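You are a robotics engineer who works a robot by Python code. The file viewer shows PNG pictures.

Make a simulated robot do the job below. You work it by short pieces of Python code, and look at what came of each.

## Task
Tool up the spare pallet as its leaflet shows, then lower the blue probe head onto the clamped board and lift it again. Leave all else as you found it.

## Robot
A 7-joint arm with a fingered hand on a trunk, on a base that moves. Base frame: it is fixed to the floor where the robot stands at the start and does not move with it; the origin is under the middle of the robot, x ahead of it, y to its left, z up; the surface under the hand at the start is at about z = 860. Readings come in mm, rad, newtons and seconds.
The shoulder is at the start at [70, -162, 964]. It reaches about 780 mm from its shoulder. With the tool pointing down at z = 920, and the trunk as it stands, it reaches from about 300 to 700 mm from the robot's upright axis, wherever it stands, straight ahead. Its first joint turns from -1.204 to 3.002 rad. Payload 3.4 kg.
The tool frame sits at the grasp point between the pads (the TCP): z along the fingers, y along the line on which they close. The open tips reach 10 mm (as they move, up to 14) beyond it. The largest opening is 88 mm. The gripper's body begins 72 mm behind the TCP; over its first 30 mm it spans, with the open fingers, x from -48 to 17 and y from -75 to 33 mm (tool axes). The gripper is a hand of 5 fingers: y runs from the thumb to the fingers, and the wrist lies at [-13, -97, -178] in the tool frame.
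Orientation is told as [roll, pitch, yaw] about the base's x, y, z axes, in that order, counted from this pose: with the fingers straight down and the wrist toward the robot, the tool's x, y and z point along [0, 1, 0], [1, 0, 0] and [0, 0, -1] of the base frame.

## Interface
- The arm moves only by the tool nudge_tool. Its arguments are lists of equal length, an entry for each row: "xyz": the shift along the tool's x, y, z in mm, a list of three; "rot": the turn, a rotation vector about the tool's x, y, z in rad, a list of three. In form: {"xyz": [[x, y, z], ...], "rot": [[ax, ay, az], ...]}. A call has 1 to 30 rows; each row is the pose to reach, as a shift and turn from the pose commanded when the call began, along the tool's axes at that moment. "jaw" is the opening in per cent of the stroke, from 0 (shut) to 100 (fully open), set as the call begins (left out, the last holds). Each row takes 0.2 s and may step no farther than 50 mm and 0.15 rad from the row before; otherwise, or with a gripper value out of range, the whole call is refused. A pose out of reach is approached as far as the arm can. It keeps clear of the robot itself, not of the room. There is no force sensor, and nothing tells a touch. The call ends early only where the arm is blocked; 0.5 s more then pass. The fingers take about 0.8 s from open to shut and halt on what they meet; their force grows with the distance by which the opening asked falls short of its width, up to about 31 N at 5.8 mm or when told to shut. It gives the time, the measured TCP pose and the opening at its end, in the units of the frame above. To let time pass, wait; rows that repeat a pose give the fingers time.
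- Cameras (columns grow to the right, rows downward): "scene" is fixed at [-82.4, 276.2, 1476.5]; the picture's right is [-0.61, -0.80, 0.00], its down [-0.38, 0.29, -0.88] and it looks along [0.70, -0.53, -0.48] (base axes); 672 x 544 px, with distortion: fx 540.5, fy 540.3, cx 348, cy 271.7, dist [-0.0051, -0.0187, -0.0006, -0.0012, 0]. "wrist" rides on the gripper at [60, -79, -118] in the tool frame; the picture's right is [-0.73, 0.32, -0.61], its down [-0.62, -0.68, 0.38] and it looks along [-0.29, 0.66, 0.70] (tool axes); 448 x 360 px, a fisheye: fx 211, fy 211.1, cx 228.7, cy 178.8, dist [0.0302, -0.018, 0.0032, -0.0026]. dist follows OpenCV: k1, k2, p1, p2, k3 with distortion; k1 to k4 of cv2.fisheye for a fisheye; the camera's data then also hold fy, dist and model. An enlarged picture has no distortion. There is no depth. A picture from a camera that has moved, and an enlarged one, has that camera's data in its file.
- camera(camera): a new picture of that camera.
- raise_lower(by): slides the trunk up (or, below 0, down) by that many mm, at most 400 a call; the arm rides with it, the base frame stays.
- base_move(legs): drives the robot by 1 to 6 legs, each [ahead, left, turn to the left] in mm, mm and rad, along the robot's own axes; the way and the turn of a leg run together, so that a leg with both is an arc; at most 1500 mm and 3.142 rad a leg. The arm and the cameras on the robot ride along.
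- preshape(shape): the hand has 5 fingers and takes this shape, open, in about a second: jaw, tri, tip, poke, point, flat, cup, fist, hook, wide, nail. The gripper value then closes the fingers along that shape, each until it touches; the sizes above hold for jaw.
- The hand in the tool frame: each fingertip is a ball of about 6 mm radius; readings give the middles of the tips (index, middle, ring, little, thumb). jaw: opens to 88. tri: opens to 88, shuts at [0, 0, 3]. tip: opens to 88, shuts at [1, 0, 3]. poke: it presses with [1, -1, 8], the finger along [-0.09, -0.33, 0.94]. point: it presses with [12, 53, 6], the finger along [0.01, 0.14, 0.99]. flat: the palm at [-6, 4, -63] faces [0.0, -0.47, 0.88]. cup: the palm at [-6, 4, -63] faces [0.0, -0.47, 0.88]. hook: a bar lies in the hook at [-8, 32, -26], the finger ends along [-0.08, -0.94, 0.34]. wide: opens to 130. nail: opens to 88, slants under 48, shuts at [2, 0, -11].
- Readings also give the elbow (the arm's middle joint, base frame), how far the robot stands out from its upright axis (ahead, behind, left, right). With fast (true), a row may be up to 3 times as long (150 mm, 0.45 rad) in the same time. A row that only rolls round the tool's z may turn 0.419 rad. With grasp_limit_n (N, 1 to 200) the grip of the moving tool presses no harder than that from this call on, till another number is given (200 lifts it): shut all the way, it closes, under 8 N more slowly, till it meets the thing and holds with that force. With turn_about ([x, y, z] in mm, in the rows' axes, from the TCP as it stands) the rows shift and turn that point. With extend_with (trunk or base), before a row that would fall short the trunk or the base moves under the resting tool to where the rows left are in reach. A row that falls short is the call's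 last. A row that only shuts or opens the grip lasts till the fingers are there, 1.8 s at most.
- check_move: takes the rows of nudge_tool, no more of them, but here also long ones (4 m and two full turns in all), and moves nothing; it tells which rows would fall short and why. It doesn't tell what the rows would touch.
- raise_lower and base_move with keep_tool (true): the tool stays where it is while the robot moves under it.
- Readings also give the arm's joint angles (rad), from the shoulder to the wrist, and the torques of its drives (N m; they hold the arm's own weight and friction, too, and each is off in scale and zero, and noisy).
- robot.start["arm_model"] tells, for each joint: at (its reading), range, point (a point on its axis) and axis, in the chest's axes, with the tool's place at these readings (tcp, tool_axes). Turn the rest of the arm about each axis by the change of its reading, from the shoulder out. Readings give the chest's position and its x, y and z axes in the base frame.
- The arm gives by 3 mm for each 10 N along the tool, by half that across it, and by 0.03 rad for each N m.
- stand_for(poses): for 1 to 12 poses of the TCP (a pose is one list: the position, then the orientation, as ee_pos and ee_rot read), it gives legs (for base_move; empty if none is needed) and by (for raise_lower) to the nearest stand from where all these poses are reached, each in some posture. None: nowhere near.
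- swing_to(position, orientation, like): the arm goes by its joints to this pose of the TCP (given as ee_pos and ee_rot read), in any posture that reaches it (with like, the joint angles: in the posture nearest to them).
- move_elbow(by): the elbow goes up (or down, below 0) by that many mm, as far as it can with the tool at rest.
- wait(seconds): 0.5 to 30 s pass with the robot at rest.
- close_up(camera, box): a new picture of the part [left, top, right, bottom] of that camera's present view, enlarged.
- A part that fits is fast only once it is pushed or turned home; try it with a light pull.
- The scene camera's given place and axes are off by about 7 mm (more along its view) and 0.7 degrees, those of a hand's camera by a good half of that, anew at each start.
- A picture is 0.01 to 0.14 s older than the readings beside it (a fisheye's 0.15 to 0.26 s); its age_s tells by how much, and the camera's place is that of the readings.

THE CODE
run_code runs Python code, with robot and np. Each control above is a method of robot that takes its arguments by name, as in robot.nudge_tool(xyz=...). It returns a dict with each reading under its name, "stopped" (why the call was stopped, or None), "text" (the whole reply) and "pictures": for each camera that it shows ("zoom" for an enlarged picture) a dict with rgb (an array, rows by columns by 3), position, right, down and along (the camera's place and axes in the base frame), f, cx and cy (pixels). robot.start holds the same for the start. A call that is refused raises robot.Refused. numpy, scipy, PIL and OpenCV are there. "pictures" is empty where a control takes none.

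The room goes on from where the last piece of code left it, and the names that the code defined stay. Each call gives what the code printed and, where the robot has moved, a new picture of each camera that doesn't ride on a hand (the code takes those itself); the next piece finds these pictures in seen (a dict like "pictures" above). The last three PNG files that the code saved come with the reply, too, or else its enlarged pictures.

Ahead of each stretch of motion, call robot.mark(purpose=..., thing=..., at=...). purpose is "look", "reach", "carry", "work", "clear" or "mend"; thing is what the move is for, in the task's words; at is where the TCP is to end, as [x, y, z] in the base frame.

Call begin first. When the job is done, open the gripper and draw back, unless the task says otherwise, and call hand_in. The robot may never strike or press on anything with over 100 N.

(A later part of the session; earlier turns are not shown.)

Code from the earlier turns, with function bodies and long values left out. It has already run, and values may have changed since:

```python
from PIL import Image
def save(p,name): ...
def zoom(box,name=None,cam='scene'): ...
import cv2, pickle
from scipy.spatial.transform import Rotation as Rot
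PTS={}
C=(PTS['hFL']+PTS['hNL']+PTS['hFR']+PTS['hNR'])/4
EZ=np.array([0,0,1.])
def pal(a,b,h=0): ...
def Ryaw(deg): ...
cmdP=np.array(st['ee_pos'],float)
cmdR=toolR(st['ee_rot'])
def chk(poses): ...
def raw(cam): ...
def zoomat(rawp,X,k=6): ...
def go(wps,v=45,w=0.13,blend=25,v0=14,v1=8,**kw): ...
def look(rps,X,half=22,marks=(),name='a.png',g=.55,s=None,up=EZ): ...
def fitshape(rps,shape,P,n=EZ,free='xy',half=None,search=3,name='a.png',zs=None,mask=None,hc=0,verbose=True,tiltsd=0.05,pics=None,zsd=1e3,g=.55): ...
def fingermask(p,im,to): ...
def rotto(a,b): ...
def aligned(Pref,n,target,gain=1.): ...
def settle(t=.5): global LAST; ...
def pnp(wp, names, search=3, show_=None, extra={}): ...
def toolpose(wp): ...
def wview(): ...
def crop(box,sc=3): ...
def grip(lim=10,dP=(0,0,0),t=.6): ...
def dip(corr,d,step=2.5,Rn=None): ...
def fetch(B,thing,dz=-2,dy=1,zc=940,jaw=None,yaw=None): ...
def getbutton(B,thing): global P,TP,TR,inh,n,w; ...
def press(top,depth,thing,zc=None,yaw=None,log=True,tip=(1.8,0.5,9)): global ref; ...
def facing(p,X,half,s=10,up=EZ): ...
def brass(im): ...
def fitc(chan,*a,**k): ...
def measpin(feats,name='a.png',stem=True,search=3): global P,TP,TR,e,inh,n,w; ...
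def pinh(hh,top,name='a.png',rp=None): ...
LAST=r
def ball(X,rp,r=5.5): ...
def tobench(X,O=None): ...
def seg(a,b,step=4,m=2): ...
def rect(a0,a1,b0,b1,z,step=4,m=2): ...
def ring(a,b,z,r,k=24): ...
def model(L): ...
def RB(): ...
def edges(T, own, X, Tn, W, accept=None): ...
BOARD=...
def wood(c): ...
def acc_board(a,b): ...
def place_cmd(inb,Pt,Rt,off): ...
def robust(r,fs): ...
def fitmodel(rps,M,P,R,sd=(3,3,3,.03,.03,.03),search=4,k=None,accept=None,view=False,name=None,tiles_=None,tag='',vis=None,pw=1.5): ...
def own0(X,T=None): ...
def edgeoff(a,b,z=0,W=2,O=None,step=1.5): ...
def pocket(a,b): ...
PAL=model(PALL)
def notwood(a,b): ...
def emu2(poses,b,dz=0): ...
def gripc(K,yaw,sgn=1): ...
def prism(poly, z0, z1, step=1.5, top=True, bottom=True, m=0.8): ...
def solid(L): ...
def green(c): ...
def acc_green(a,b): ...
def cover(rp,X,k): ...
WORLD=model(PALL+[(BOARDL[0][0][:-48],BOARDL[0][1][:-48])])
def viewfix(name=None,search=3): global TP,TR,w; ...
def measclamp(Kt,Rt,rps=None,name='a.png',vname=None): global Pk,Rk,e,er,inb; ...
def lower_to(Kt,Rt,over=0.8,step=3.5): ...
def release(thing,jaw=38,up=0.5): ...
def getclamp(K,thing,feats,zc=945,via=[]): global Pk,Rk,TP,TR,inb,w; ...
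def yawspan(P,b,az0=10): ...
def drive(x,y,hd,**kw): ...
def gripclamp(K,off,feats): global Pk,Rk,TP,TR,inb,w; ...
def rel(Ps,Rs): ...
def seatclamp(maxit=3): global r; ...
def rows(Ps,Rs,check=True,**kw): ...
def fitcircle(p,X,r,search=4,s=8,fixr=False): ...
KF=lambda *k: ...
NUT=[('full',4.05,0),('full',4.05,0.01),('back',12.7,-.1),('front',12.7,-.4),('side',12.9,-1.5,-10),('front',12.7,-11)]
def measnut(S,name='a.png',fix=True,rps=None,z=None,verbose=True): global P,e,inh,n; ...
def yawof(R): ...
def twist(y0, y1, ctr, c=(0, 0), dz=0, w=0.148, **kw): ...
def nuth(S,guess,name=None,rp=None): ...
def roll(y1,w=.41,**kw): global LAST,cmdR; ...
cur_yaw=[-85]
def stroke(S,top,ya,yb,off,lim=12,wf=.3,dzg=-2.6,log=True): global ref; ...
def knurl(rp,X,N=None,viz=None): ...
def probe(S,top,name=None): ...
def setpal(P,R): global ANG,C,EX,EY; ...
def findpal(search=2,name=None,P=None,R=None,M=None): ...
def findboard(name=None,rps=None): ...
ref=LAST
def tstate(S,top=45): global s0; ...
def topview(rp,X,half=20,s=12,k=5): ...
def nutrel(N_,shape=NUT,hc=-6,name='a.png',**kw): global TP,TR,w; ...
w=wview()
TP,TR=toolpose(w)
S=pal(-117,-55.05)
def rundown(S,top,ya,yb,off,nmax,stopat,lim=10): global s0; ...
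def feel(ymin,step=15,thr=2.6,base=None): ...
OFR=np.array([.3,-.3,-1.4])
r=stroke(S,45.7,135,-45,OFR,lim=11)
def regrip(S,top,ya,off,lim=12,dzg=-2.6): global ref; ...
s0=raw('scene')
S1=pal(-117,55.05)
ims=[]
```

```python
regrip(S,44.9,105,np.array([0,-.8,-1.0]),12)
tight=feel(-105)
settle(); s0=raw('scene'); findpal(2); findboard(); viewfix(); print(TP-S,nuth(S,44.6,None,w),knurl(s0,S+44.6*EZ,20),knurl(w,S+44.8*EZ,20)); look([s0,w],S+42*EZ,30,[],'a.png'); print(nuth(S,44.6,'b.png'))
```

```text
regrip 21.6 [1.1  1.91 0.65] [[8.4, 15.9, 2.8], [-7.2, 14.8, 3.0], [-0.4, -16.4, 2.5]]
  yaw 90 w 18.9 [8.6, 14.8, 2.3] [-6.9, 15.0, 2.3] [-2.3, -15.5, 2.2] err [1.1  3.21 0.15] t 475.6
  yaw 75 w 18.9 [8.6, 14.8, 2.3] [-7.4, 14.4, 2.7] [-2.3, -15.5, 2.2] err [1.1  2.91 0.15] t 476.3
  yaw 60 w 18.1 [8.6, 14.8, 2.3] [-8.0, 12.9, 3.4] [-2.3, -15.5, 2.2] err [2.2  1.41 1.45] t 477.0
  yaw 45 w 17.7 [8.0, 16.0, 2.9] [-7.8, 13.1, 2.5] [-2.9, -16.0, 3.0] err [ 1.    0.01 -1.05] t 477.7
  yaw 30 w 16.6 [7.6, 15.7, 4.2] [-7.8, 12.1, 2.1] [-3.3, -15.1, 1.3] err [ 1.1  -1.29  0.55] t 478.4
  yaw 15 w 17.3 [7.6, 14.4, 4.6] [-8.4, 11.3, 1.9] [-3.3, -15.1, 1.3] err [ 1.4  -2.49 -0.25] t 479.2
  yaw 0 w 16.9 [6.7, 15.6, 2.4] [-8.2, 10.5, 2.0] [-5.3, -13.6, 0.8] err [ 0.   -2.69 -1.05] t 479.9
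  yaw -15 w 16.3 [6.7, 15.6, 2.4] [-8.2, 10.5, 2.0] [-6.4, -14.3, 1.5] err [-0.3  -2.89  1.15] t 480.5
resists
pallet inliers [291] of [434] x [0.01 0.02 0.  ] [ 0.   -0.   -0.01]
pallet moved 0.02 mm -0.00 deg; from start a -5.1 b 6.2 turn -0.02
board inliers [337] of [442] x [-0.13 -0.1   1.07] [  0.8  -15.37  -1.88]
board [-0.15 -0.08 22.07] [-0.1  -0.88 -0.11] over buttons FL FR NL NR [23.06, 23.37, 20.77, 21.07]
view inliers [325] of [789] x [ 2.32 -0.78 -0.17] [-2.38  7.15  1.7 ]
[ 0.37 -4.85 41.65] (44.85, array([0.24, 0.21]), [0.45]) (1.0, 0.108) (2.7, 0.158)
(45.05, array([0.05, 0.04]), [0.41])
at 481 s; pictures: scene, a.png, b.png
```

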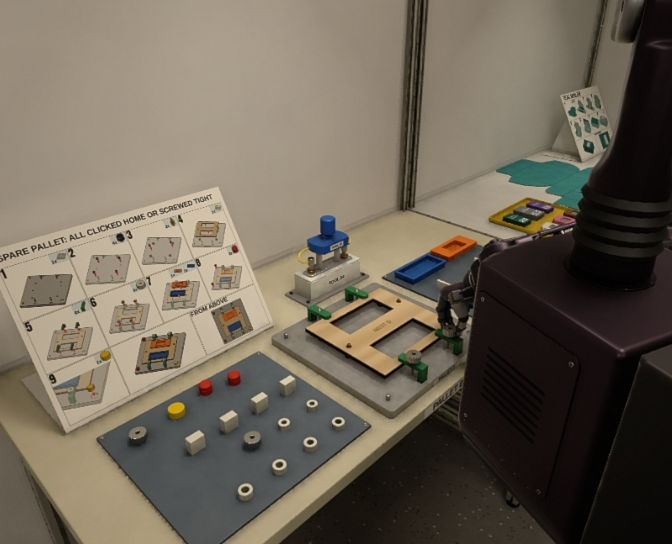

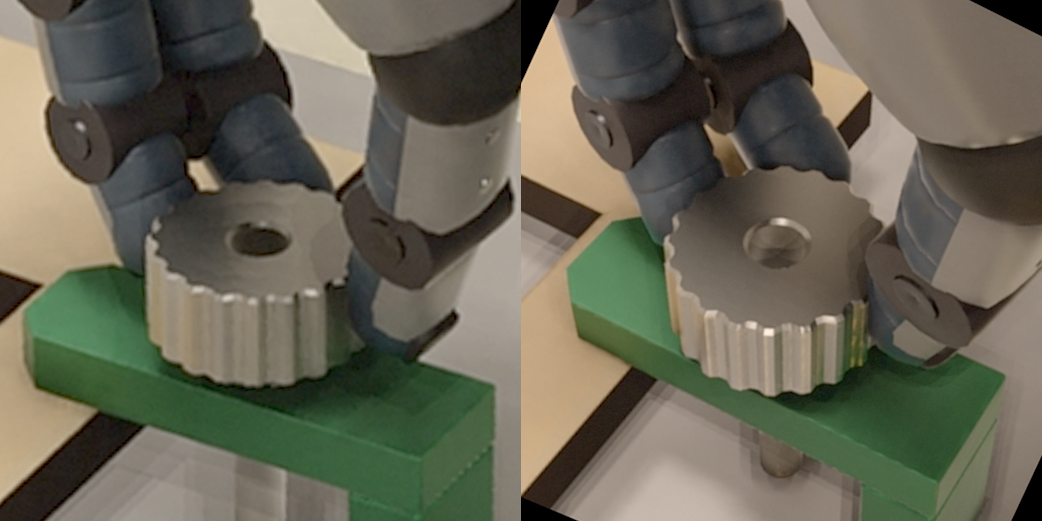

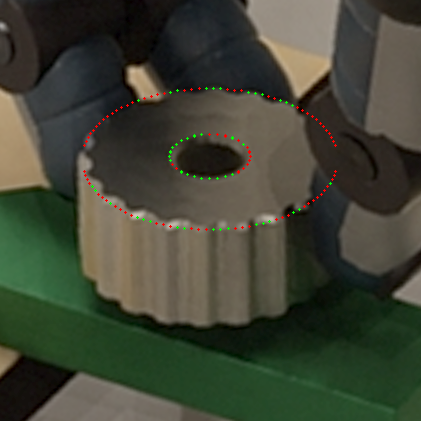

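```python
def phase(S,top=44.95):
    global s0
    s0=raw('scene'); k=knurl(s0,S+top*EZ,20); im=look([s0],S+(top-6)*EZ,18,[],None,s=12)
    print('cmd',cur_yaw[0],'knurl',k,'w',LAST['width'],[LAST['fingertips'][i] for i in(0,1,4)],'err',np.array(LAST['ee_pos'])-cmdP,'tq',LAST['joint torques']); return im
i0=phase(S)
regrip(S,44.9,10,np.array([-.3,.2,-1.2]),22); settle(); i1=phase(S)
roll(-12,.2); settle(); i2=phase(S)
Image.fromarray(np.hstack([i0,i1,i2])).save('a.png'); viewfix(); print(TP-S); look([s0,w],S+42*EZ,30,[],'b.png');
```

```text
cmd -15 knurl (1.4, 0.118) w 16.1 [[6.7, 15.6, 2.4], [-8.2, 10.9, 2.1], [-6.4, -14.3, 1.5]] err [-0.3  -2.69  1.15] tq [9.4, -4.37, 6.62, 2.75, -0.18, 2.42, 0.45]
regrip 18.1 [0.1  1.41 0.45] [[6.9, 15.3, 3.6], [-6.4, 13.8, 2.9], [-0.4, -17.3, 0.8]]
cmd 10 knurl (2.2, 0.139) w 17.6 [[8.2, 13.8, 3.3], [-7.7, 13.8, 2.7], [-0.4, -17.3, 0.8]] err [ 0.    2.61 -0.35] tq [9.5, 0.34, 5.84, -1.17, -0.57, 0.5, 0.01]
cmd -12 knurl (1.4, 0.099) w 15.6 [[6.7, 13.5, 2.7], [-6.9, 15.0, 3.2], [-3.7, -16.8, 1.6]] err [0.1  1.51 0.05] tq [10.3, 1.92, 5.27, -1.75, -0.69, -0.19, 0.08]
view inliers [204] of [800] x [ 1.99 -1.05 -0.77] [-1.58  6.57 -2.12]
[ 0.93  0.39 41.31]
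at 487 s; pictures: scene, a.png, b.png
```

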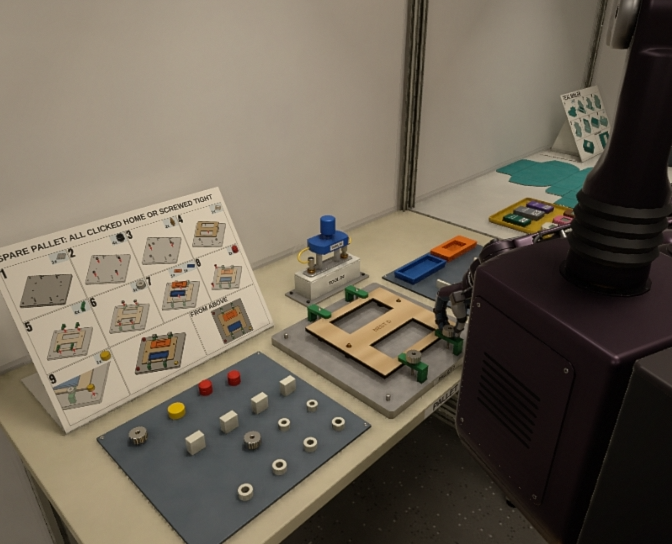

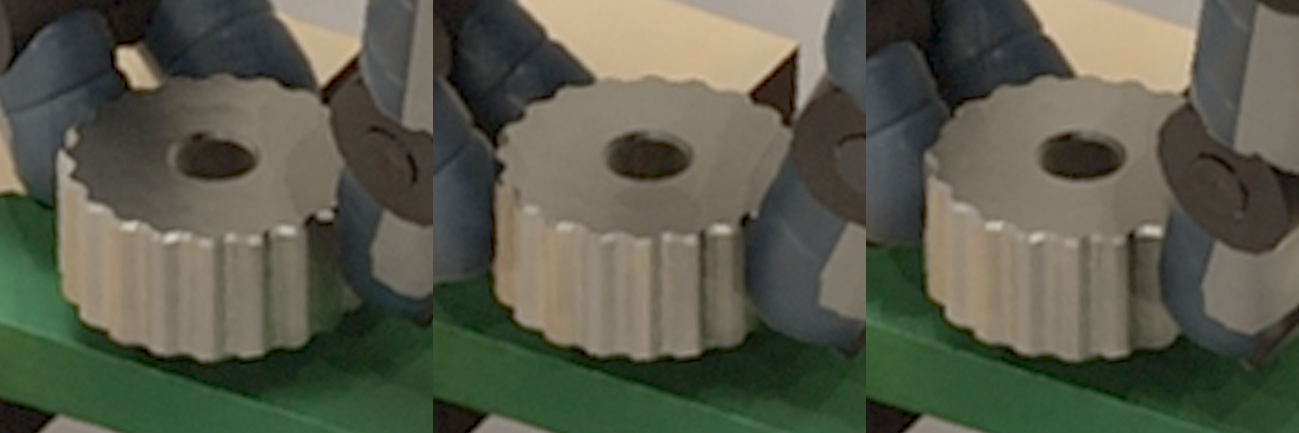

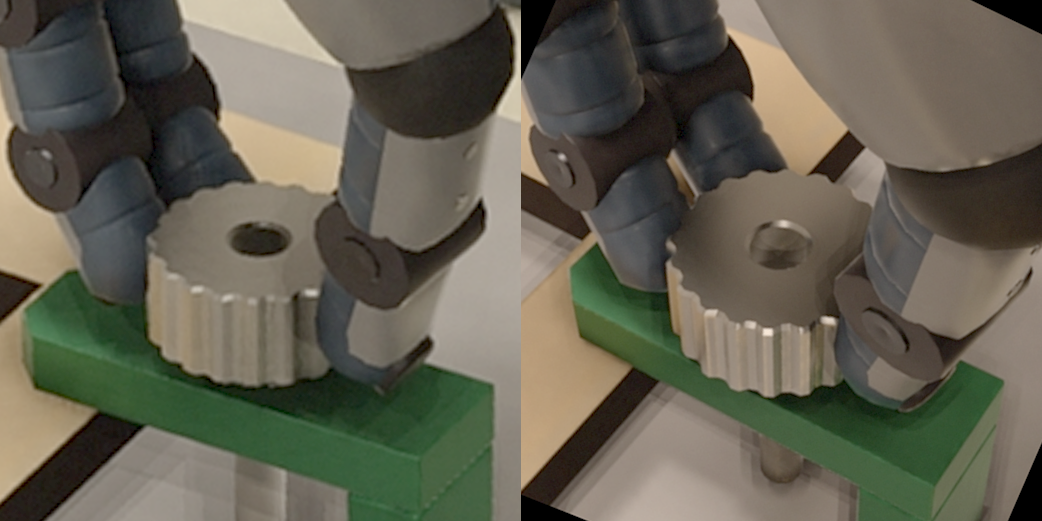

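```python
for b in [(165,-150,0),(160,-130,0),(150,-120,0),(165,-120,-5)]:
    print(b,'n4',yawspan(PTS['n4'],b,70),'n1',yawspan(PTS['n1'],b,70),'FL',yawspan(pal(117,55.05,45),b),'FR',yawspan(pal(117,-55.05,45),b),'r1',yawspan(PTS['r1'],b,40),'y',yawspan(PTS['y'],b,60),'pegN',yawspan(pal(-128,135,20),b,40),'tag',yawspan(pal(-126,-130,12),b,10))
print(LAST['stands out'],LAST['elbow'])
```

```text
(165, -150, 0) n4 [40, 90] n1 [0, 190] FL [-100, 140] FR [-110, 120] r1 [-50, 140] y [0, 110] pegN [None, None] tag [-40, 190]
(160, -130, 0) n4 [30, 100] n1 [-10, 200] FL [-100, 130] FR [-110, 110] r1 [-60, 150] y [-10, 120] pegN [None, None] tag [-40, 190]
(150, -120, 0) n4 [20, 100] n1 [-10, 200] FL [-100, 130] FR [-110, 110] r1 [-60, 140] y [-20, 120] pegN [None, None] tag [-50, 190]
(165, -120, -5) n4 [40, 90] n1 [0, 190] FL [-100, 130] FR [-110, 110] r1 [-50, 140] y [0, 110] pegN [None, None] tag [-50, 190]
[516.0, 261.0, 261.0, 484.0] [210.2, -566.2, 1183.9]
at 487 s; pictures: scene
```

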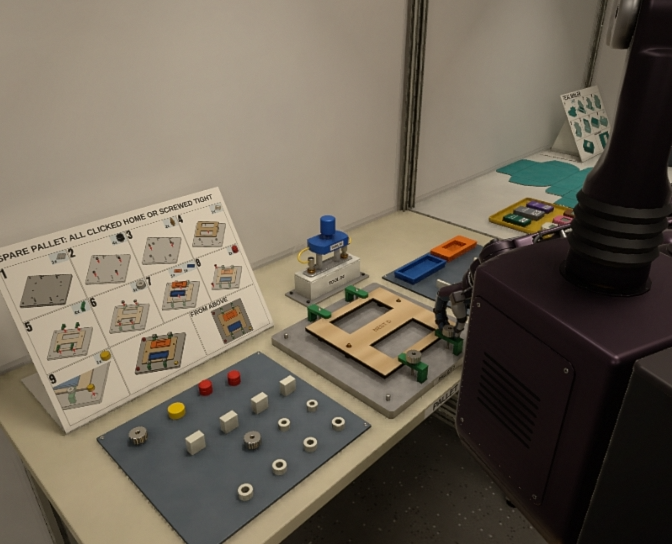

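```python
release('knurled nut (near right)',jaw=45,up=1.0)
N_=PTS['n1']; robot.mark(purpose='reach',thing='knurled nut',at=(N_-2.6*EZ).tolist())
P0=cmdP.copy()
go([(P0+38*EZ,None),([N_[0]+3,N_[1]-20,P0[2]+36],60),(N_+18*EZ+[1,-.5,-1],65)],blend=25)
settle()
P=nutrel(N_)
pnp(w,['kb1','kb2','kb3','kb4','kp1','kp2']); TP2,_=toolpose(w); print('TP by mat',TP2,'part-TP',N_-TP2)
```

```text
t 491.7 pos [487.8, 20.5, 901.3] rot [0.001, -0.001, 1.133] w 40.0 stopped None
part seen at [487.38  19.71 882.39] [0.42] vs [486.45  19.13 882.39] TP [488.01  20.08 899.62] part-TP [ -0.64  -0.37 -17.23] TP-cmd [0.56 1.45 0.23]
pnp ['kb2', 'kb3', 'kb4', 'kp2'] [-1.25 -0.7   0.78] [-0.13  0.73  0.33] rms 0.03
TP by mat [486.66  19.39 900.33] part-TP [ -0.21  -0.27 -17.94]
at 492 s; pictures: scene, a.png
```

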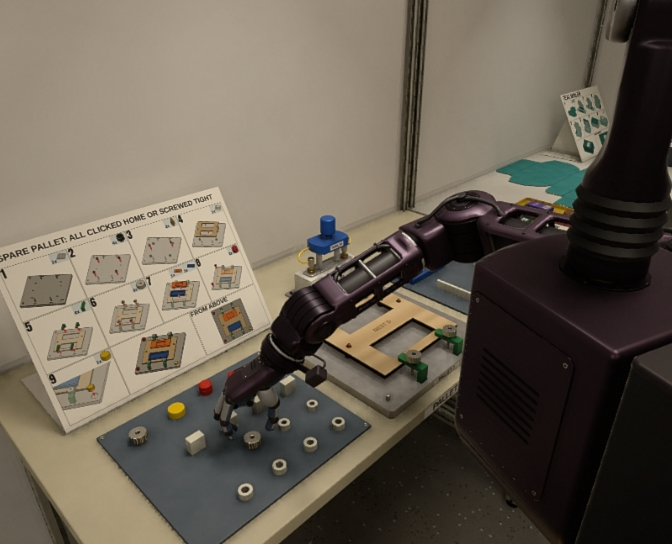

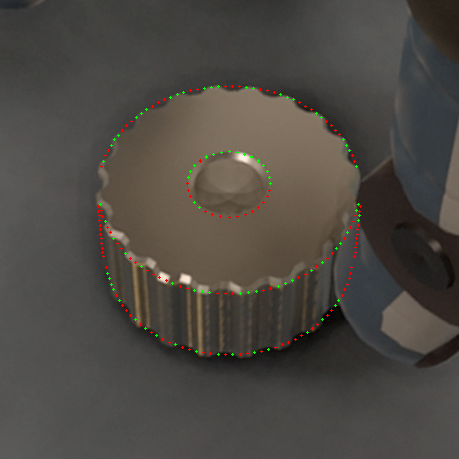

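```python
P1=cmdP+[-.2,-.2,0]
rows([P1-z*EZ for z in (7,14,18,20.3)],[cmdR]*4,check=False)
grip(11,t=.5)
w=wview(); pnp(w,['kb1','kb2','kb3','kb4','kp1','kp2']); TP,TR=toolpose(w)
P,n=fitshape([w],NUT,N_,EZ,free='xy',hc=-6,search=3,mask=fingermask,name='a.png',g=.7); inh=(TR.T@(P-TP),TR.T@n); print(P-N_,inh)
assert LAST['width']>16 and abs(inh[0][2]+2.7)<1.5
S=pal(117,-55.05); F=(155,-125,0)
def predrive(P,yaw,b):
    cur=np.array(LAST['robot x, y, heading']); th=np.degrees(cur[2])-b[2]; Rb=Rot.from_euler('z',th,degrees=True).as_matrix()
    return Rb@(np.array(P,float)-[b[0],b[1],0])+[cur[0],cur[1],0],yaw+th
Pp,yp=predrive(S+[-10,5,92],45,F); print(Pp,yp)
robot.mark(purpose='carry',thing='knurled nut',at=(S+46*EZ).tolist())
P0=cmdP.copy()
go([([P0[0],P0[1],960],None),(Pp,yp)],blend=35)
drive(*F); settle(); s0=raw('scene'); findpal(2); viewfix(search=5); print(TP-cmdP,TP-S)
```

```text
grip 18.9 [[6.7, 14.7, 2.9], [-8.6, 14.4, 3.8], [-21.2, -5.9, -49.7], [-30.2, -7.4, -54.8], [0.0, -18.6, 2.6]]
pnp ['kb2', 'kb3', 'kb4', 'kp2'] [-1.23  0.07 -0.51] [ 0.76  1.64 -0.04] rms 0.04
[-0.12  0.18 -0.  ] (array([ 0.36,  0.04, -1.39]), array([ 0.,  0., -1.]))
[ 544.96 -429.78  969.05] 33.48354831787045
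t 499.2 pos [545.5, -426.7, 970.0] rot [-0.001, 0.0, 0.589] w 18.2 stopped None
t 500.8 pos [697.3, -346.9, 969.0] rot [-0.001, -0.001, 0.784] w 18.2 stopped None
[152.7, -126.2, -0.013]
pallet inliers [167] of [434] x [ 0.02  0.01 -0.  ] [ 0.   -0.    0.03]
pallet moved 0.03 mm 0.00 deg; from start a -5.1 b 6.2 turn -0.02
view inliers [181] of [465] x [ 0.97 -0.74 -2.13] [-0.8   0.62  1.53]
[-0.02 -0.47 -1.09] [-9.38  3.   90.86]
at 501 s; pictures: scene, a.png
```

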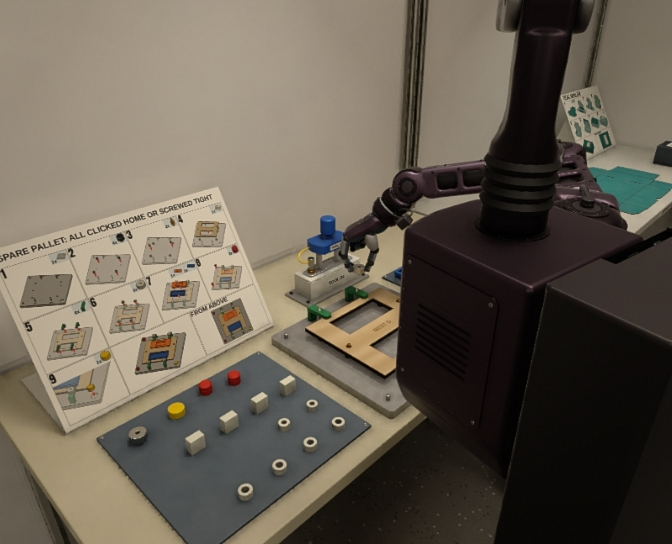

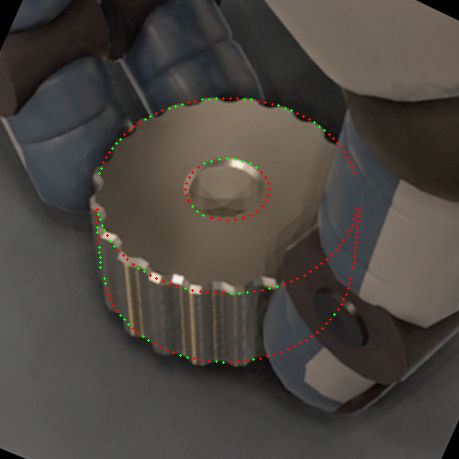

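```python
Pt=S+57.5*EZ-Ryaw(45)@inh[0]-(TP-cmdP)
go([(Pt+10*EZ,45),(Pt,45)],blend=8); settle()
s0=raw('scene'); measnut(S); findboard()
```

```text
t 502.3 pos [708.0, -350.7, 935.2] rot [-0.001, -0.003, 0.784] w 18.2 stopped None
view inliers [184] of [434] x [ 1.63  0.61 -0.24] [ 0.83 -0.35 -1.06]
n [0.04 0.02 1.  ] [0.28, 0.46] in hand [ 1.    0.18 -1.47] bottom-tip [-0.33  1.35  6.28] top [ 0.34  1.64 59.47] TP-cmd [0.68 0.62 0.8 ]
board inliers [250] of [442] x [0.01 0.02 1.28] [  1.67 -19.74  -0.73]
board [ 0.01  0.02 22.28] [-0.09 -1.13 -0.04] over buttons FL FR NL NR [23.62, 23.9, 20.66, 20.94]
at 503 s; pictures: scene, a.png
```

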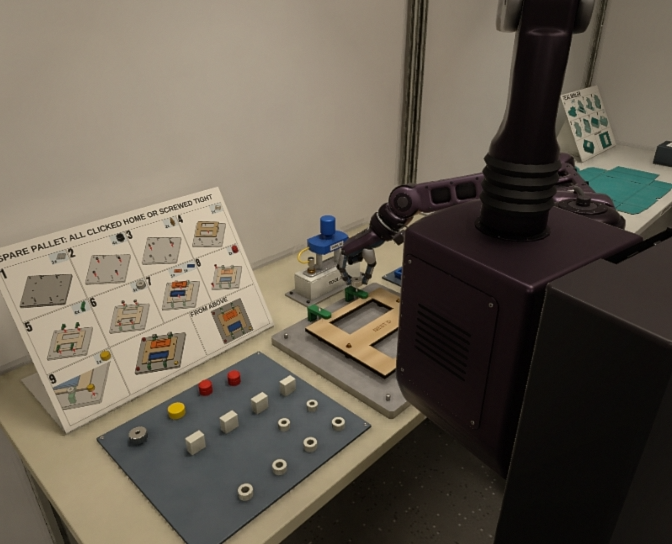

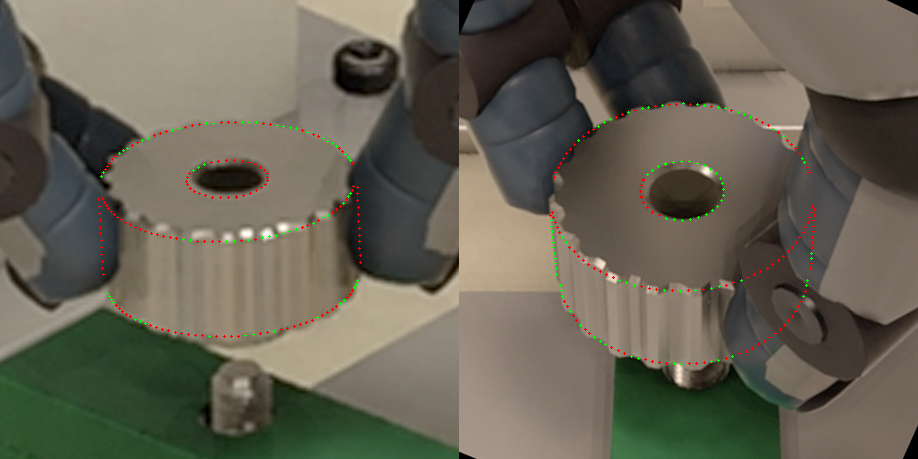

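```python
Pb=P-15*n
Pn,Rn=aligned(Pb,n,S+(40.2)*EZ,gain=.5); print(Pn-cmdP)
rows([Pn+2*EZ,Pn],[Rn]*2,check=False); settle()
s0=raw('scene'); measnut(S)
```

```text
[ 0.03 -1.48 -4.27]
view inliers [159] of [431] x [ 1.37  0.75 -2.59] [-0.53  0.58  0.87]
n [0.07 0.   1.  ] [0.22, 0.47] in hand [ 1.79 -1.28 -3.39] bottom-tip [-2.74 -1.31  2.16] top [-1.66 -1.28 55.32] TP-cmd [ 0.3  -0.31 -0.97]
at 504 s; pictures: scene, a.png
```

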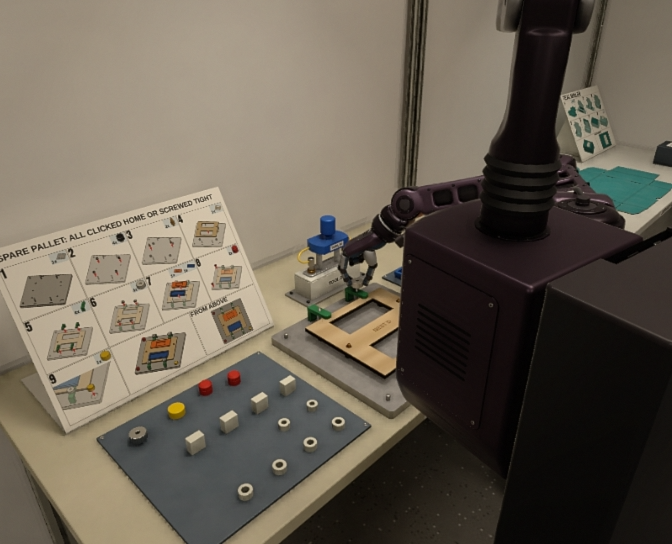

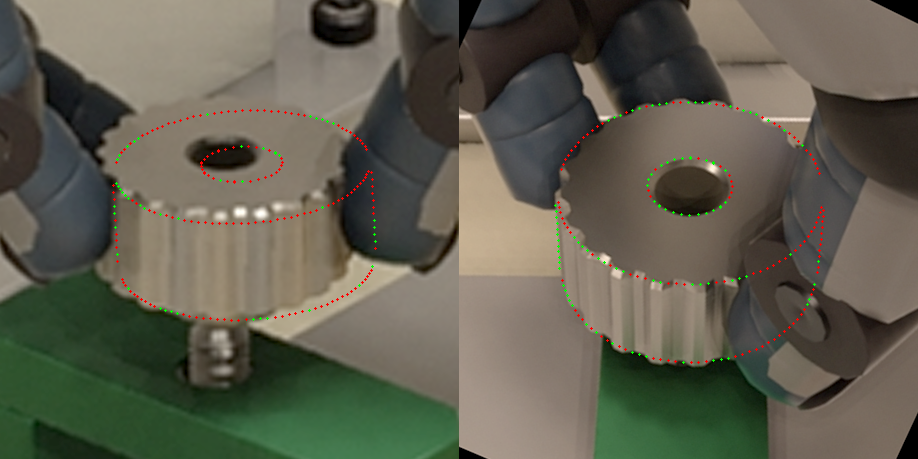

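```python
Pb_,Rb_=findboard()
print(len(WORLD[0]),len(PAL[0]),len(BOARD[0]))
def setworld(Pb_,Rb_):
    global WORLD
    Rr=RB().T@Rb_; WORLD=(np.vstack([PAL[0],RB().T@(Pb_-C)+BOARD[0]@Rr.T]),np.vstack([PAL[1],BOARD[1]@Rr.T]))
WORLD0=WORLD; setworld(Pb_,Rb_)
viewfix('b.png'); print(TP-cmdP)
P,n=fitshape([s0,w],NUT,S+55.5*EZ,EZ,free='xyzt',hc=-6,mask=fingermask,search=2,name='a.png',g=.7,tiltsd=.05); inh=(TR.T@(P-TP),TR.T@n); print(P-S,n,P-15*n-S,inh,fitshape.q)
```

```text
board inliers [250] of [442] x [0.01 0.02 1.28] [  1.69 -19.72  -0.75]
board [ 0.01  0.02 22.28] [-0.09 -1.13 -0.04] over buttons FL FR NL NR [23.62, 23.9, 20.66, 20.94]
828 434 442
view inliers [334] of [477] x [ 1.88  0.87 -0.35] [ 0.91 -0.14  0.83]
[ 0.9  -0.03  1.36]
[ 0.58 -0.54 55.89] [ 0.05 -0.    1.  ] [-0.21 -0.53 40.91] (array([ 0.95,  0.17, -1.59]), array([-0.04,  0.06, -1.  ])) [0.34, 0.5]
at 504 s; pictures: b.png, a.png
```

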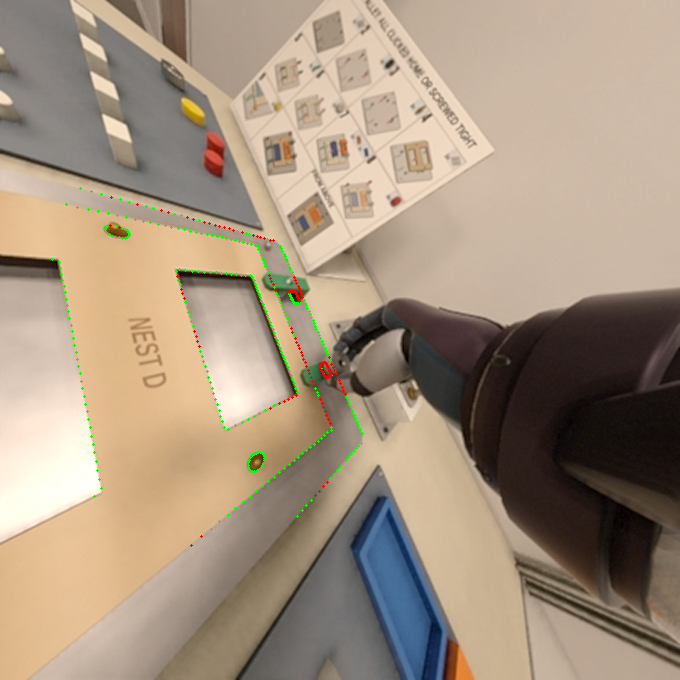

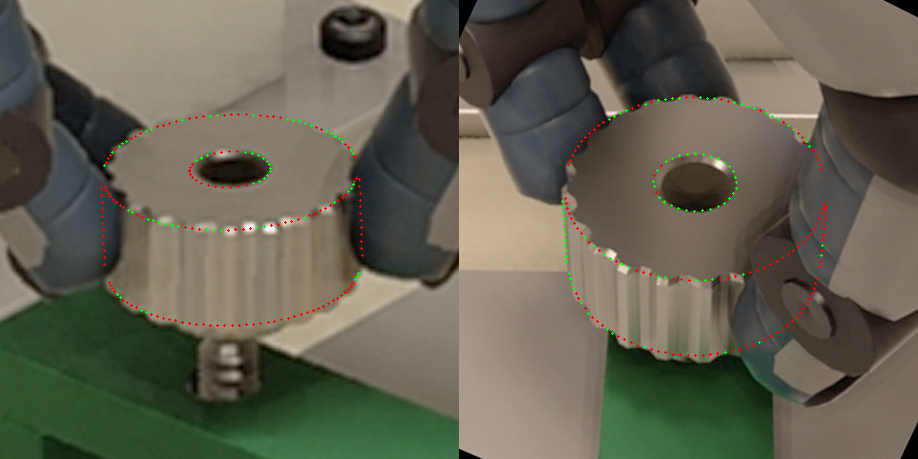

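```python
Pn=cmdP+[0,.3,0]
rows([Pn-z*EZ for z in(2,4.5,6.5,7.9)],[cmdR]*4,check=False); settle()
s0=raw('scene'); measnut(S); print(LAST['fingertips'],LAST['width'])
print(chk([(cmdP,y) for y in np.arange(45,-106,-10)])['text'][:120]); print(chk([(cmdP,y) for y in np.arange(45,126,10)])['text'][:120])
```

```text
view inliers [351] of [472] x [ 1.52 -0.59  0.61] [ 1.4  -1.33  0.61]
n [0.05 0.01 1.  ] [0.38, 0.53] in hand [ 0.69  0.79 -1.61] bottom-tip [-0.15 -0.05 -4.42] top [ 0.62  0.03 48.76] TP-cmd [ 0.3 -0.   2.1]
[[9.0, 15.2, 2.9], [-7.5, 14.5, 4.8], [-21.1, -2.5, -55.0], [-30.9, -4.6, -59.1], [0.0, -17.0, 2.4]] 18.1
every row is in reach
fingertips at the last pose, as now bent (base frame): [[711.0, -368.0, 920.0], [695.0, -363.0, 91
would fall short: row 8, 9 (row 8: joint 5, 6 at its end (1 is at the shoulder); short by 1.0 mm and 0.087 rad; no clear
at 506 s; pictures: scene, a.png
```

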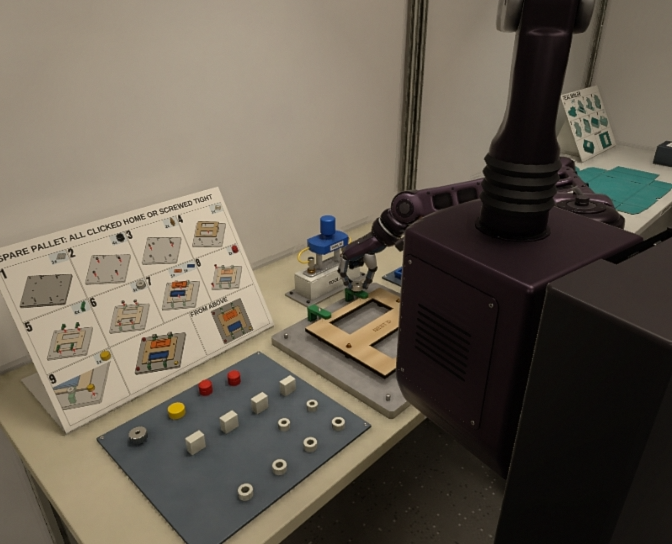

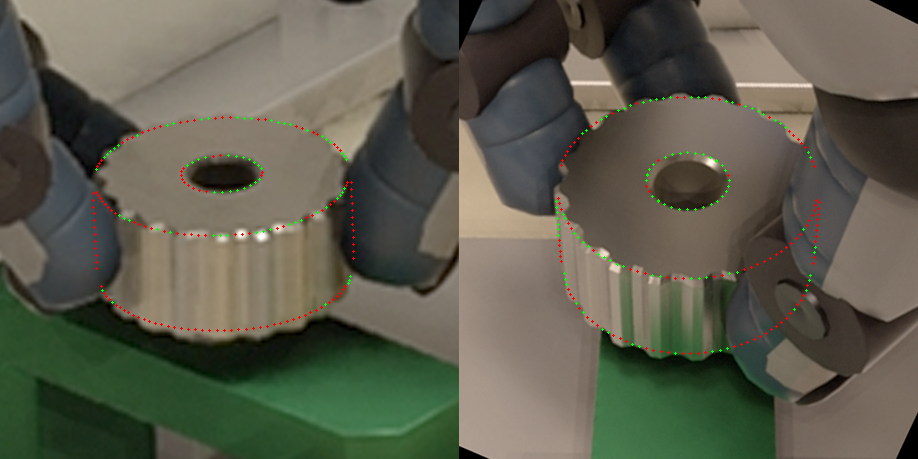

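```python
robot.mark(purpose='work',thing='knurled nut (far right)',at=(S+42.5*EZ).tolist())
offS=cmdP-TP; print(offS)
ctr=np.array([S[0]-.3,S[1],cmdP[2]])
r=twist(45,12,ctr,c=(.3,.3),dz=0,w=.12); cur_yaw[0]=12
rows([np.r_[ctr[:2],cmdP[2]]],[Ryaw(6)],check=False); cur_yaw[0]=6
r=roll(-92,.3); settle(); s0=raw('scene')
print(LAST['width'],LAST['fingertips'],np.array(LAST['ee_pos'])-cmdP,LAST['joint angles'])
viewfix(); print(TP-S,TP-cmdP,nuth(S,48.5,'b.png'),nuth(S,48.5,None,w)); look([s0,w],S+44*EZ,30,[],'a.png'); save(zoomat(s0,S+90*EZ,3),'c.png')
```

```text
[-0.3  0.  -2.1]
18.2 [[8.4, 14.4, 2.5], [-7.5, 14.6, 3.8], [-21.1, -2.5, -55.0], [-30.9, -4.6, -59.1], [0.5, -15.7, 2.2]] [-0.86 -0.33  0.71] [1.723, 0.326, -2.379, 1.281, 1.545, -1.412, 2.532]
view inliers [262] of [651] x [ 0.47  0.47 -0.48] [-1.36 -0.17 -0.42]
[-0.36  0.68 46.34] [-0.06  0.68  1.31] (48.58, array([-0.06, -0.08]), [0.45]) (48.51, array([ 0., -0.]), [0.54])
at 510 s; pictures: scene, b.png, a.png, c.png
```

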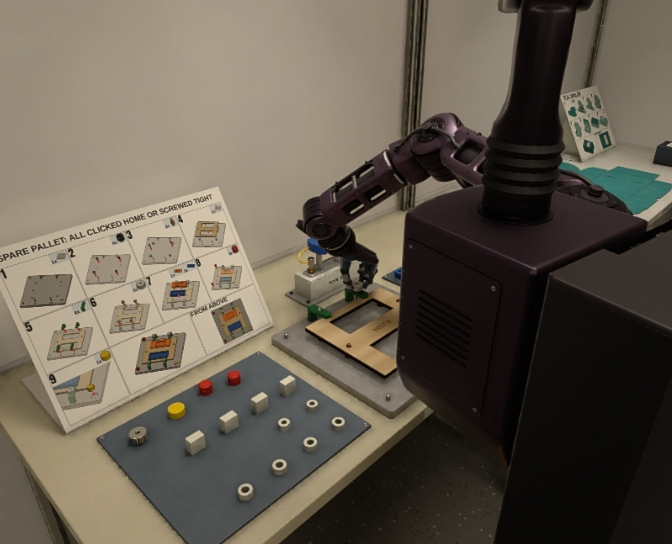

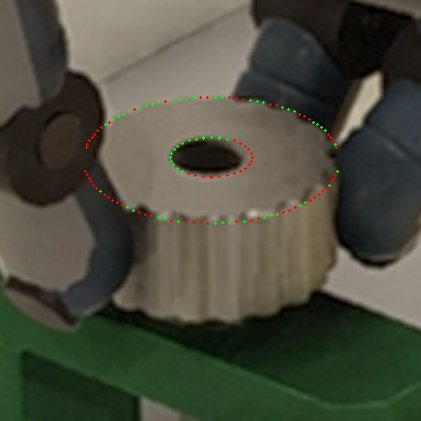

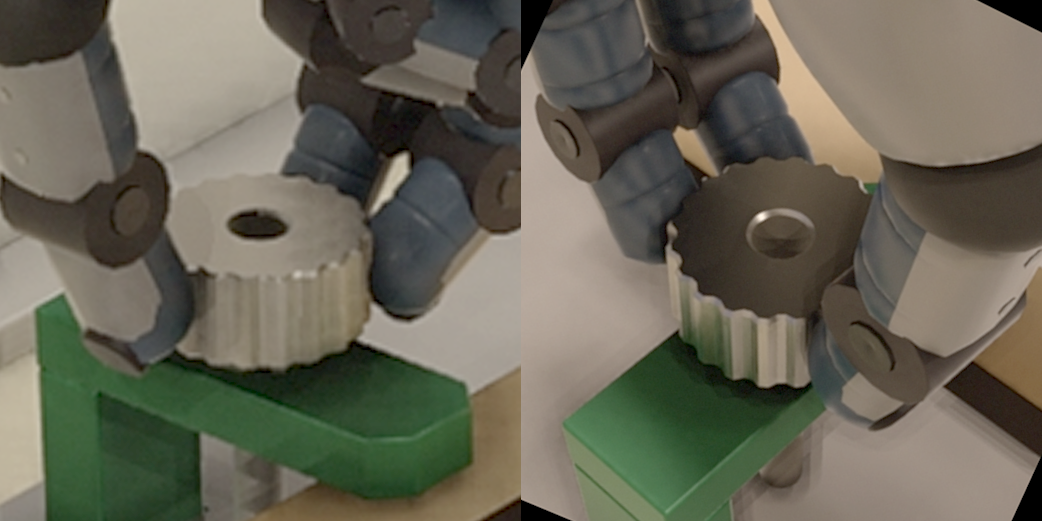

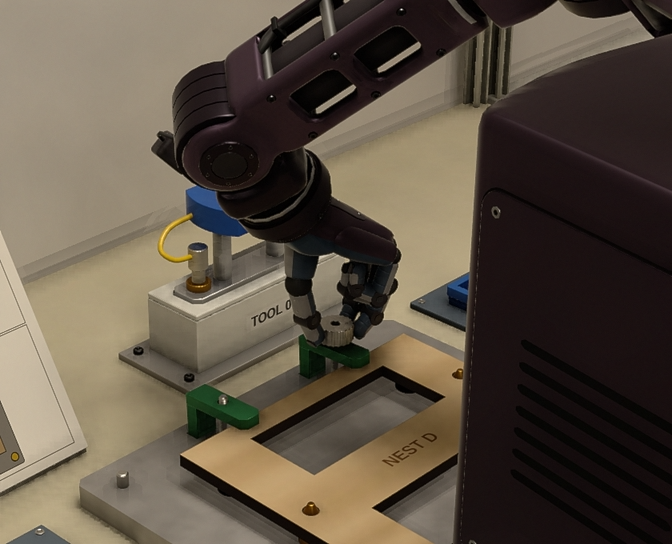

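```python
OFF3=np.array([-.2,-.3,-.9])
top=rundown(S,48.55,100,-95,OFF3,3,45.5,lim=11)
findpal(2); Pb_,Rb_=findboard(); setworld(Pb_,Rb_); viewfix(); print(TP-S,nuth(S,top,None,w)); look([s0,w],S+42*EZ,30,[],'a.png');
```

```text
stroke 10.0s w 19.0 18.3 err [-1.16  0.17 -0.6 ] [-0.56 -0.33 -0.7 ] yaw lag -0.3 [6.7, 14.4, 3.2] [-7.6, 14.3, 3.0] [-0.8, -17.5, 2.0]
stroke 9.4s w 18.6 16.9 err [-0.06  0.67  1.32] [0.34 0.07 1.32] yaw lag 0.1 [8.0, 12.6, 3.9] [-7.7, 14.3, 2.8] [-0.7, -17.4, 2.3]
stroke 10.8s w 20.6 19.4 err [-0.46  0.57 -0.05] [-1.86  0.27 -0.65] yaw lag -0.1 [6.9, 16.7, 3.4] [-8.2, 13.7, 3.0] [-0.1, -16.4, 1.9]
expected 46.97375 seen (46.99, array([-0.11, -0.14]), [0.38])
pallet inliers [159] of [434] x [-0.02 -0.01  0.  ] [ 0.   -0.   -0.04]
pallet moved 0.02 mm -0.00 deg; from start a -5.1 b 6.2 turn -0.02
board inliers [251] of [442] x [0.18 0.23 1.11] [  1.07 -15.29  -0.25]
board [ 0.22  0.2  22.11] [-0.08 -0.87 -0.01] over buttons FL FR NL NR [23.12, 23.38, 20.83, 21.09]
view inliers [290] of [674] x [1.02 0.75 0.58] [ 0.02 -0.7   0.86]
[-1.55  0.84 44.82] (47.43, array([-0.13,  0.11]), [0.49])
at 541 s; pictures: scene, b.png, a.png
```

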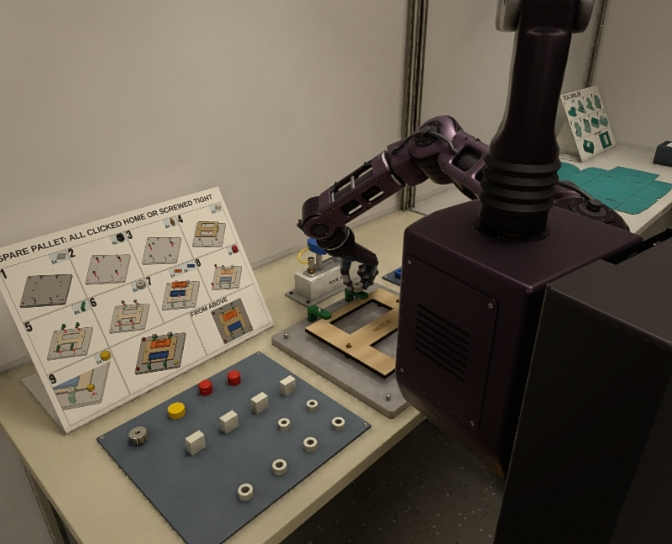

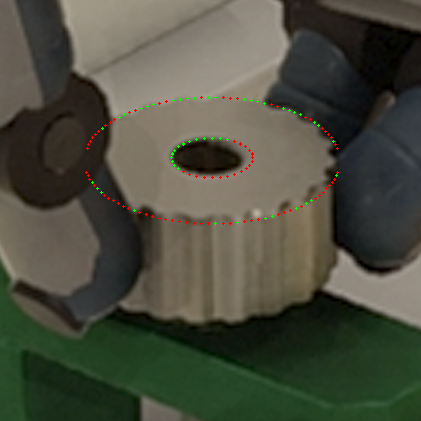

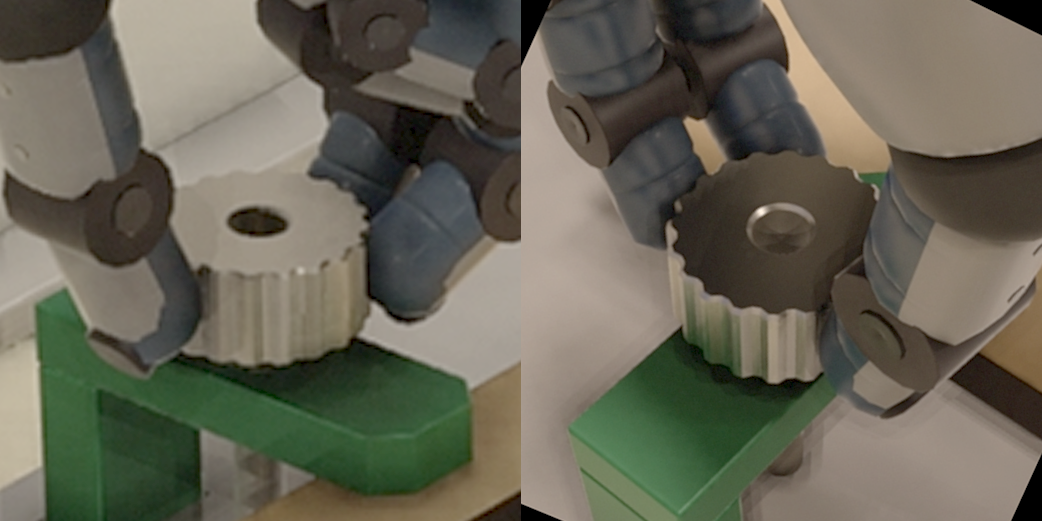

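```python
def checked(S,top,ya,yb,off,parts=3,lim=11):
    regrip(S,top,ya,off,lim)
    for y in np.linspace(ya,yb,parts+1)[1:]:
        r=roll(float(y),.3); f=r['fingertips']; e_=np.array(r['ee_pos'])-cmdP
        print('  yaw',round(y),'w',r['width'],f[0],f[1],f[4],'err',e_)
        if f[4][0]<-2.8 or r['width']<15.5: print('resists'); return False
    return True
top=46.99
for i in range(3):
    ok=checked(S,top-.25,100,-95,OFF3); top-=.53
    if not ok: break
settle(); s0=raw('scene'); print(top,nuth(S,top,'b.png')); findpal(2); Pb_,Rb_=findboard(); setworld(Pb_,Rb_); viewfix(); print(TP-S,nuth(S,top,None,w)); look([s0,w],S+42*EZ,30,[],'a.png');
```

```text
regrip 20.9 [-1.36 -0.53  0.61] [[6.9, 15.0, 3.0], [-6.9, 16.1, 2.5], [0.2, -17.2, 1.1]]
  yaw 35 w 19.3 [7.5, 14.5, 2.7] [-8.0, 14.8, 2.6] [0.2, -17.2, 1.1] err [-0.16  1.17 -0.39]
  yaw -30 w 19.3 [7.2, 15.0, 3.1] [-8.0, 14.8, 2.6] [1.2, -17.3, 3.2] err [-0.16  0.97 -0.29]
  yaw -95 w 19.7 [7.2, 15.0, 3.1] [-8.0, 14.8, 2.6] [-0.4, -15.9, 1.7] err [ 0.34  1.47 -0.59]
regrip 20.7 [-0.46 -0.03 -0.46] [[6.9, 16.0, 3.4], [-7.1, 15.5, 2.3], [0.2, -17.1, 2.5]]
  yaw 35 w 19.8 [7.8, 16.5, 3.4] [-6.8, 14.8, 2.7] [0.1, -15.8, 1.6] err [ 0.04 -0.63  0.04]
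  yaw -30 w 19.7 [8.3, 14.6, 2.4] [-6.8, 14.8, 2.7] [-0.3, -17.3, 2.3] err [-1.06  0.57  0.54]
  yaw -95 w 19.3 [8.3, 14.6, 2.4] [-6.8, 14.8, 2.7] [-0.3, -17.3, 2.3] err [-0.76  0.07  0.64]
regrip 19.1 [ 0.34 -0.73  1.17] [[8.2, 16.3, 2.4], [-6.8, 14.6, 3.8], [0.9, -16.9, 0.8]]
  yaw 35 w 18.3 [8.2, 14.6, 3.1] [-7.5, 13.9, 4.1] [0.9, -16.9, 0.8] err [-0.16  0.17  0.77]
  yaw -30 w 17.0 [6.6, 13.9, 3.4] [-7.5, 13.9, 4.1] [-0.8, -17.5, 3.6] err [0.04 0.37 1.17]
  yaw -95 w 17.2 [6.6, 13.9, 3.4] [-6.8, 13.4, 4.4] [-0.3, -17.1, 1.7] err [-0.76 -0.23  0.87]
45.4 (45.46, array([-0.14, -0.18]), [0.37])
pallet inliers [164] of [434] x [ 0.04 -0.    0.  ] [ 0. -0.  0.]
pallet moved 0.04 mm 0.00 deg; from start a -5.1 b 6.2 turn -0.02
board inliers [255] of [442] x [0.15 0.2  0.31] [-0.39 -5.42  0.26]
board [ 0.18  0.17 21.31] [-0.07 -0.3   0.01] over buttons FL FR NL NR [21.59, 21.82, 20.8, 21.02]
view inliers [298] of [665] x [ 0.59 -0.03  0.36] [-1.26 -0.94 -0.92]
[-0.79 -0.29 43.74] (45.66, array([-0.02,  0.01]), [0.5])
at 573 s; pictures: scene, b.png, a.png
```

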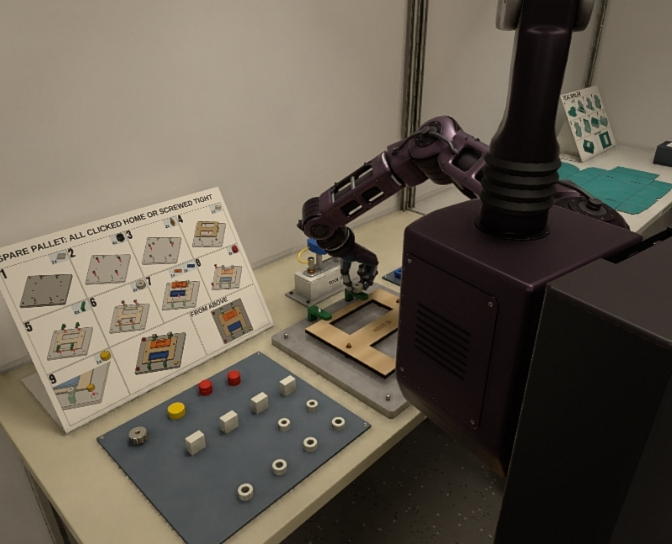

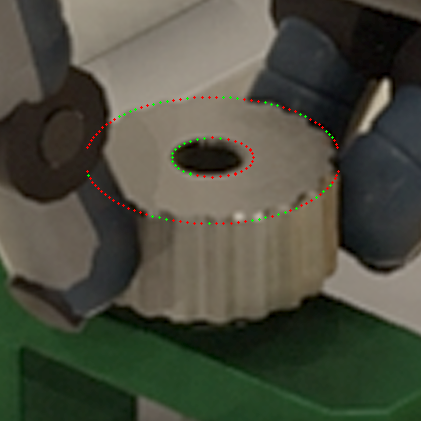

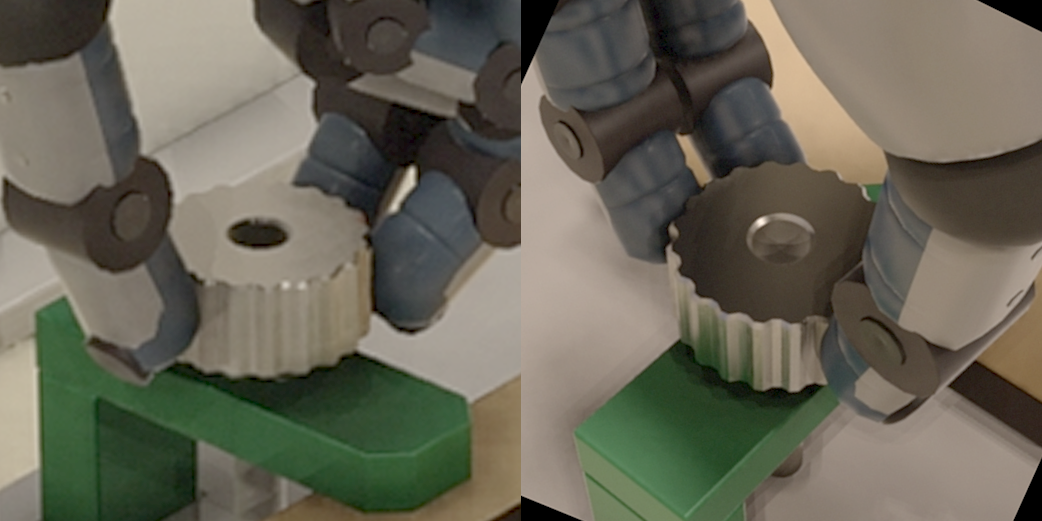

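```python
def feel2(ymin,step=22,thr=-2.2):
    while cur_yaw[0]-step>=ymin-1e-6:
        r=roll(cur_yaw[0]-step,.4); f=r['fingertips']
        print('  yaw',cur_yaw[0],'w',r['width'],f[0],f[1],f[4],'err',np.array(r['ee_pos'])-cmdP)
        if f[4][0]<thr or r['width']<14.5: print('resists'); return True
    return False
regrip(S,45.1,102,OFF3+[.3,0,-.3],13)
r=roll(-32,.3); print(r['fingertips'][4])
tight=r['fingertips'][4][0]<-2.2 or feel2(-98)
settle(); i0=phase(S); print(nuth(S,45,'b.png')); findpal(2); Pb_,Rb_=findboard(); setworld(Pb_,Rb_); viewfix(); print(TP-S,nuth(S,45,None,w),knurl(w,S+45*EZ,20)); look([s0,w],S+42*EZ,30,[],'a.png');
```

```text
regrip 19.3 [ 0.34 -0.33 -0.65] [[6.7, 16.1, 4.7], [-6.5, 15.9, 3.1], [-0.2, -17.0, 2.5]]
[-2.3, -15.9, 2.3]
cmd -32 knurl (1.0, 0.071) w 18.7 [[7.1, 15.5, 2.4], [-7.7, 14.2, 2.1], [-2.3, -15.9, 2.3]] err [-1.16 -0.63 -0.25] tq [12.3, -1.12, 5.83, -1.63, -0.8, 0.59, 0.18]
(45.41, array([-0.74, -0.93]), [0.3])
pallet inliers [172] of [434] x [0.02 0.   0.  ] [ 0.   -0.    0.01]
pallet moved 0.02 mm 0.00 deg; from start a -5.1 b 6.2 turn -0.02
board inliers [257] of [442] x [0.17 0.22 0.11] [-1.17 -2.72  0.5 ]
board [ 0.21  0.19 21.11] [-0.09 -0.14  0.03] over buttons FL FR NL NR [21.16, 21.44, 20.78, 21.07]
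view inliers [177] of [357] x [0.75 0.6  0.27] [ 0.2  -0.79  0.12]
[-0.83 -1.19 41.99] (45.14, array([-0.11, -0.05]), [0.4]) (1.4, 0.179)
at 582 s; pictures: scene, b.png, a.png
```

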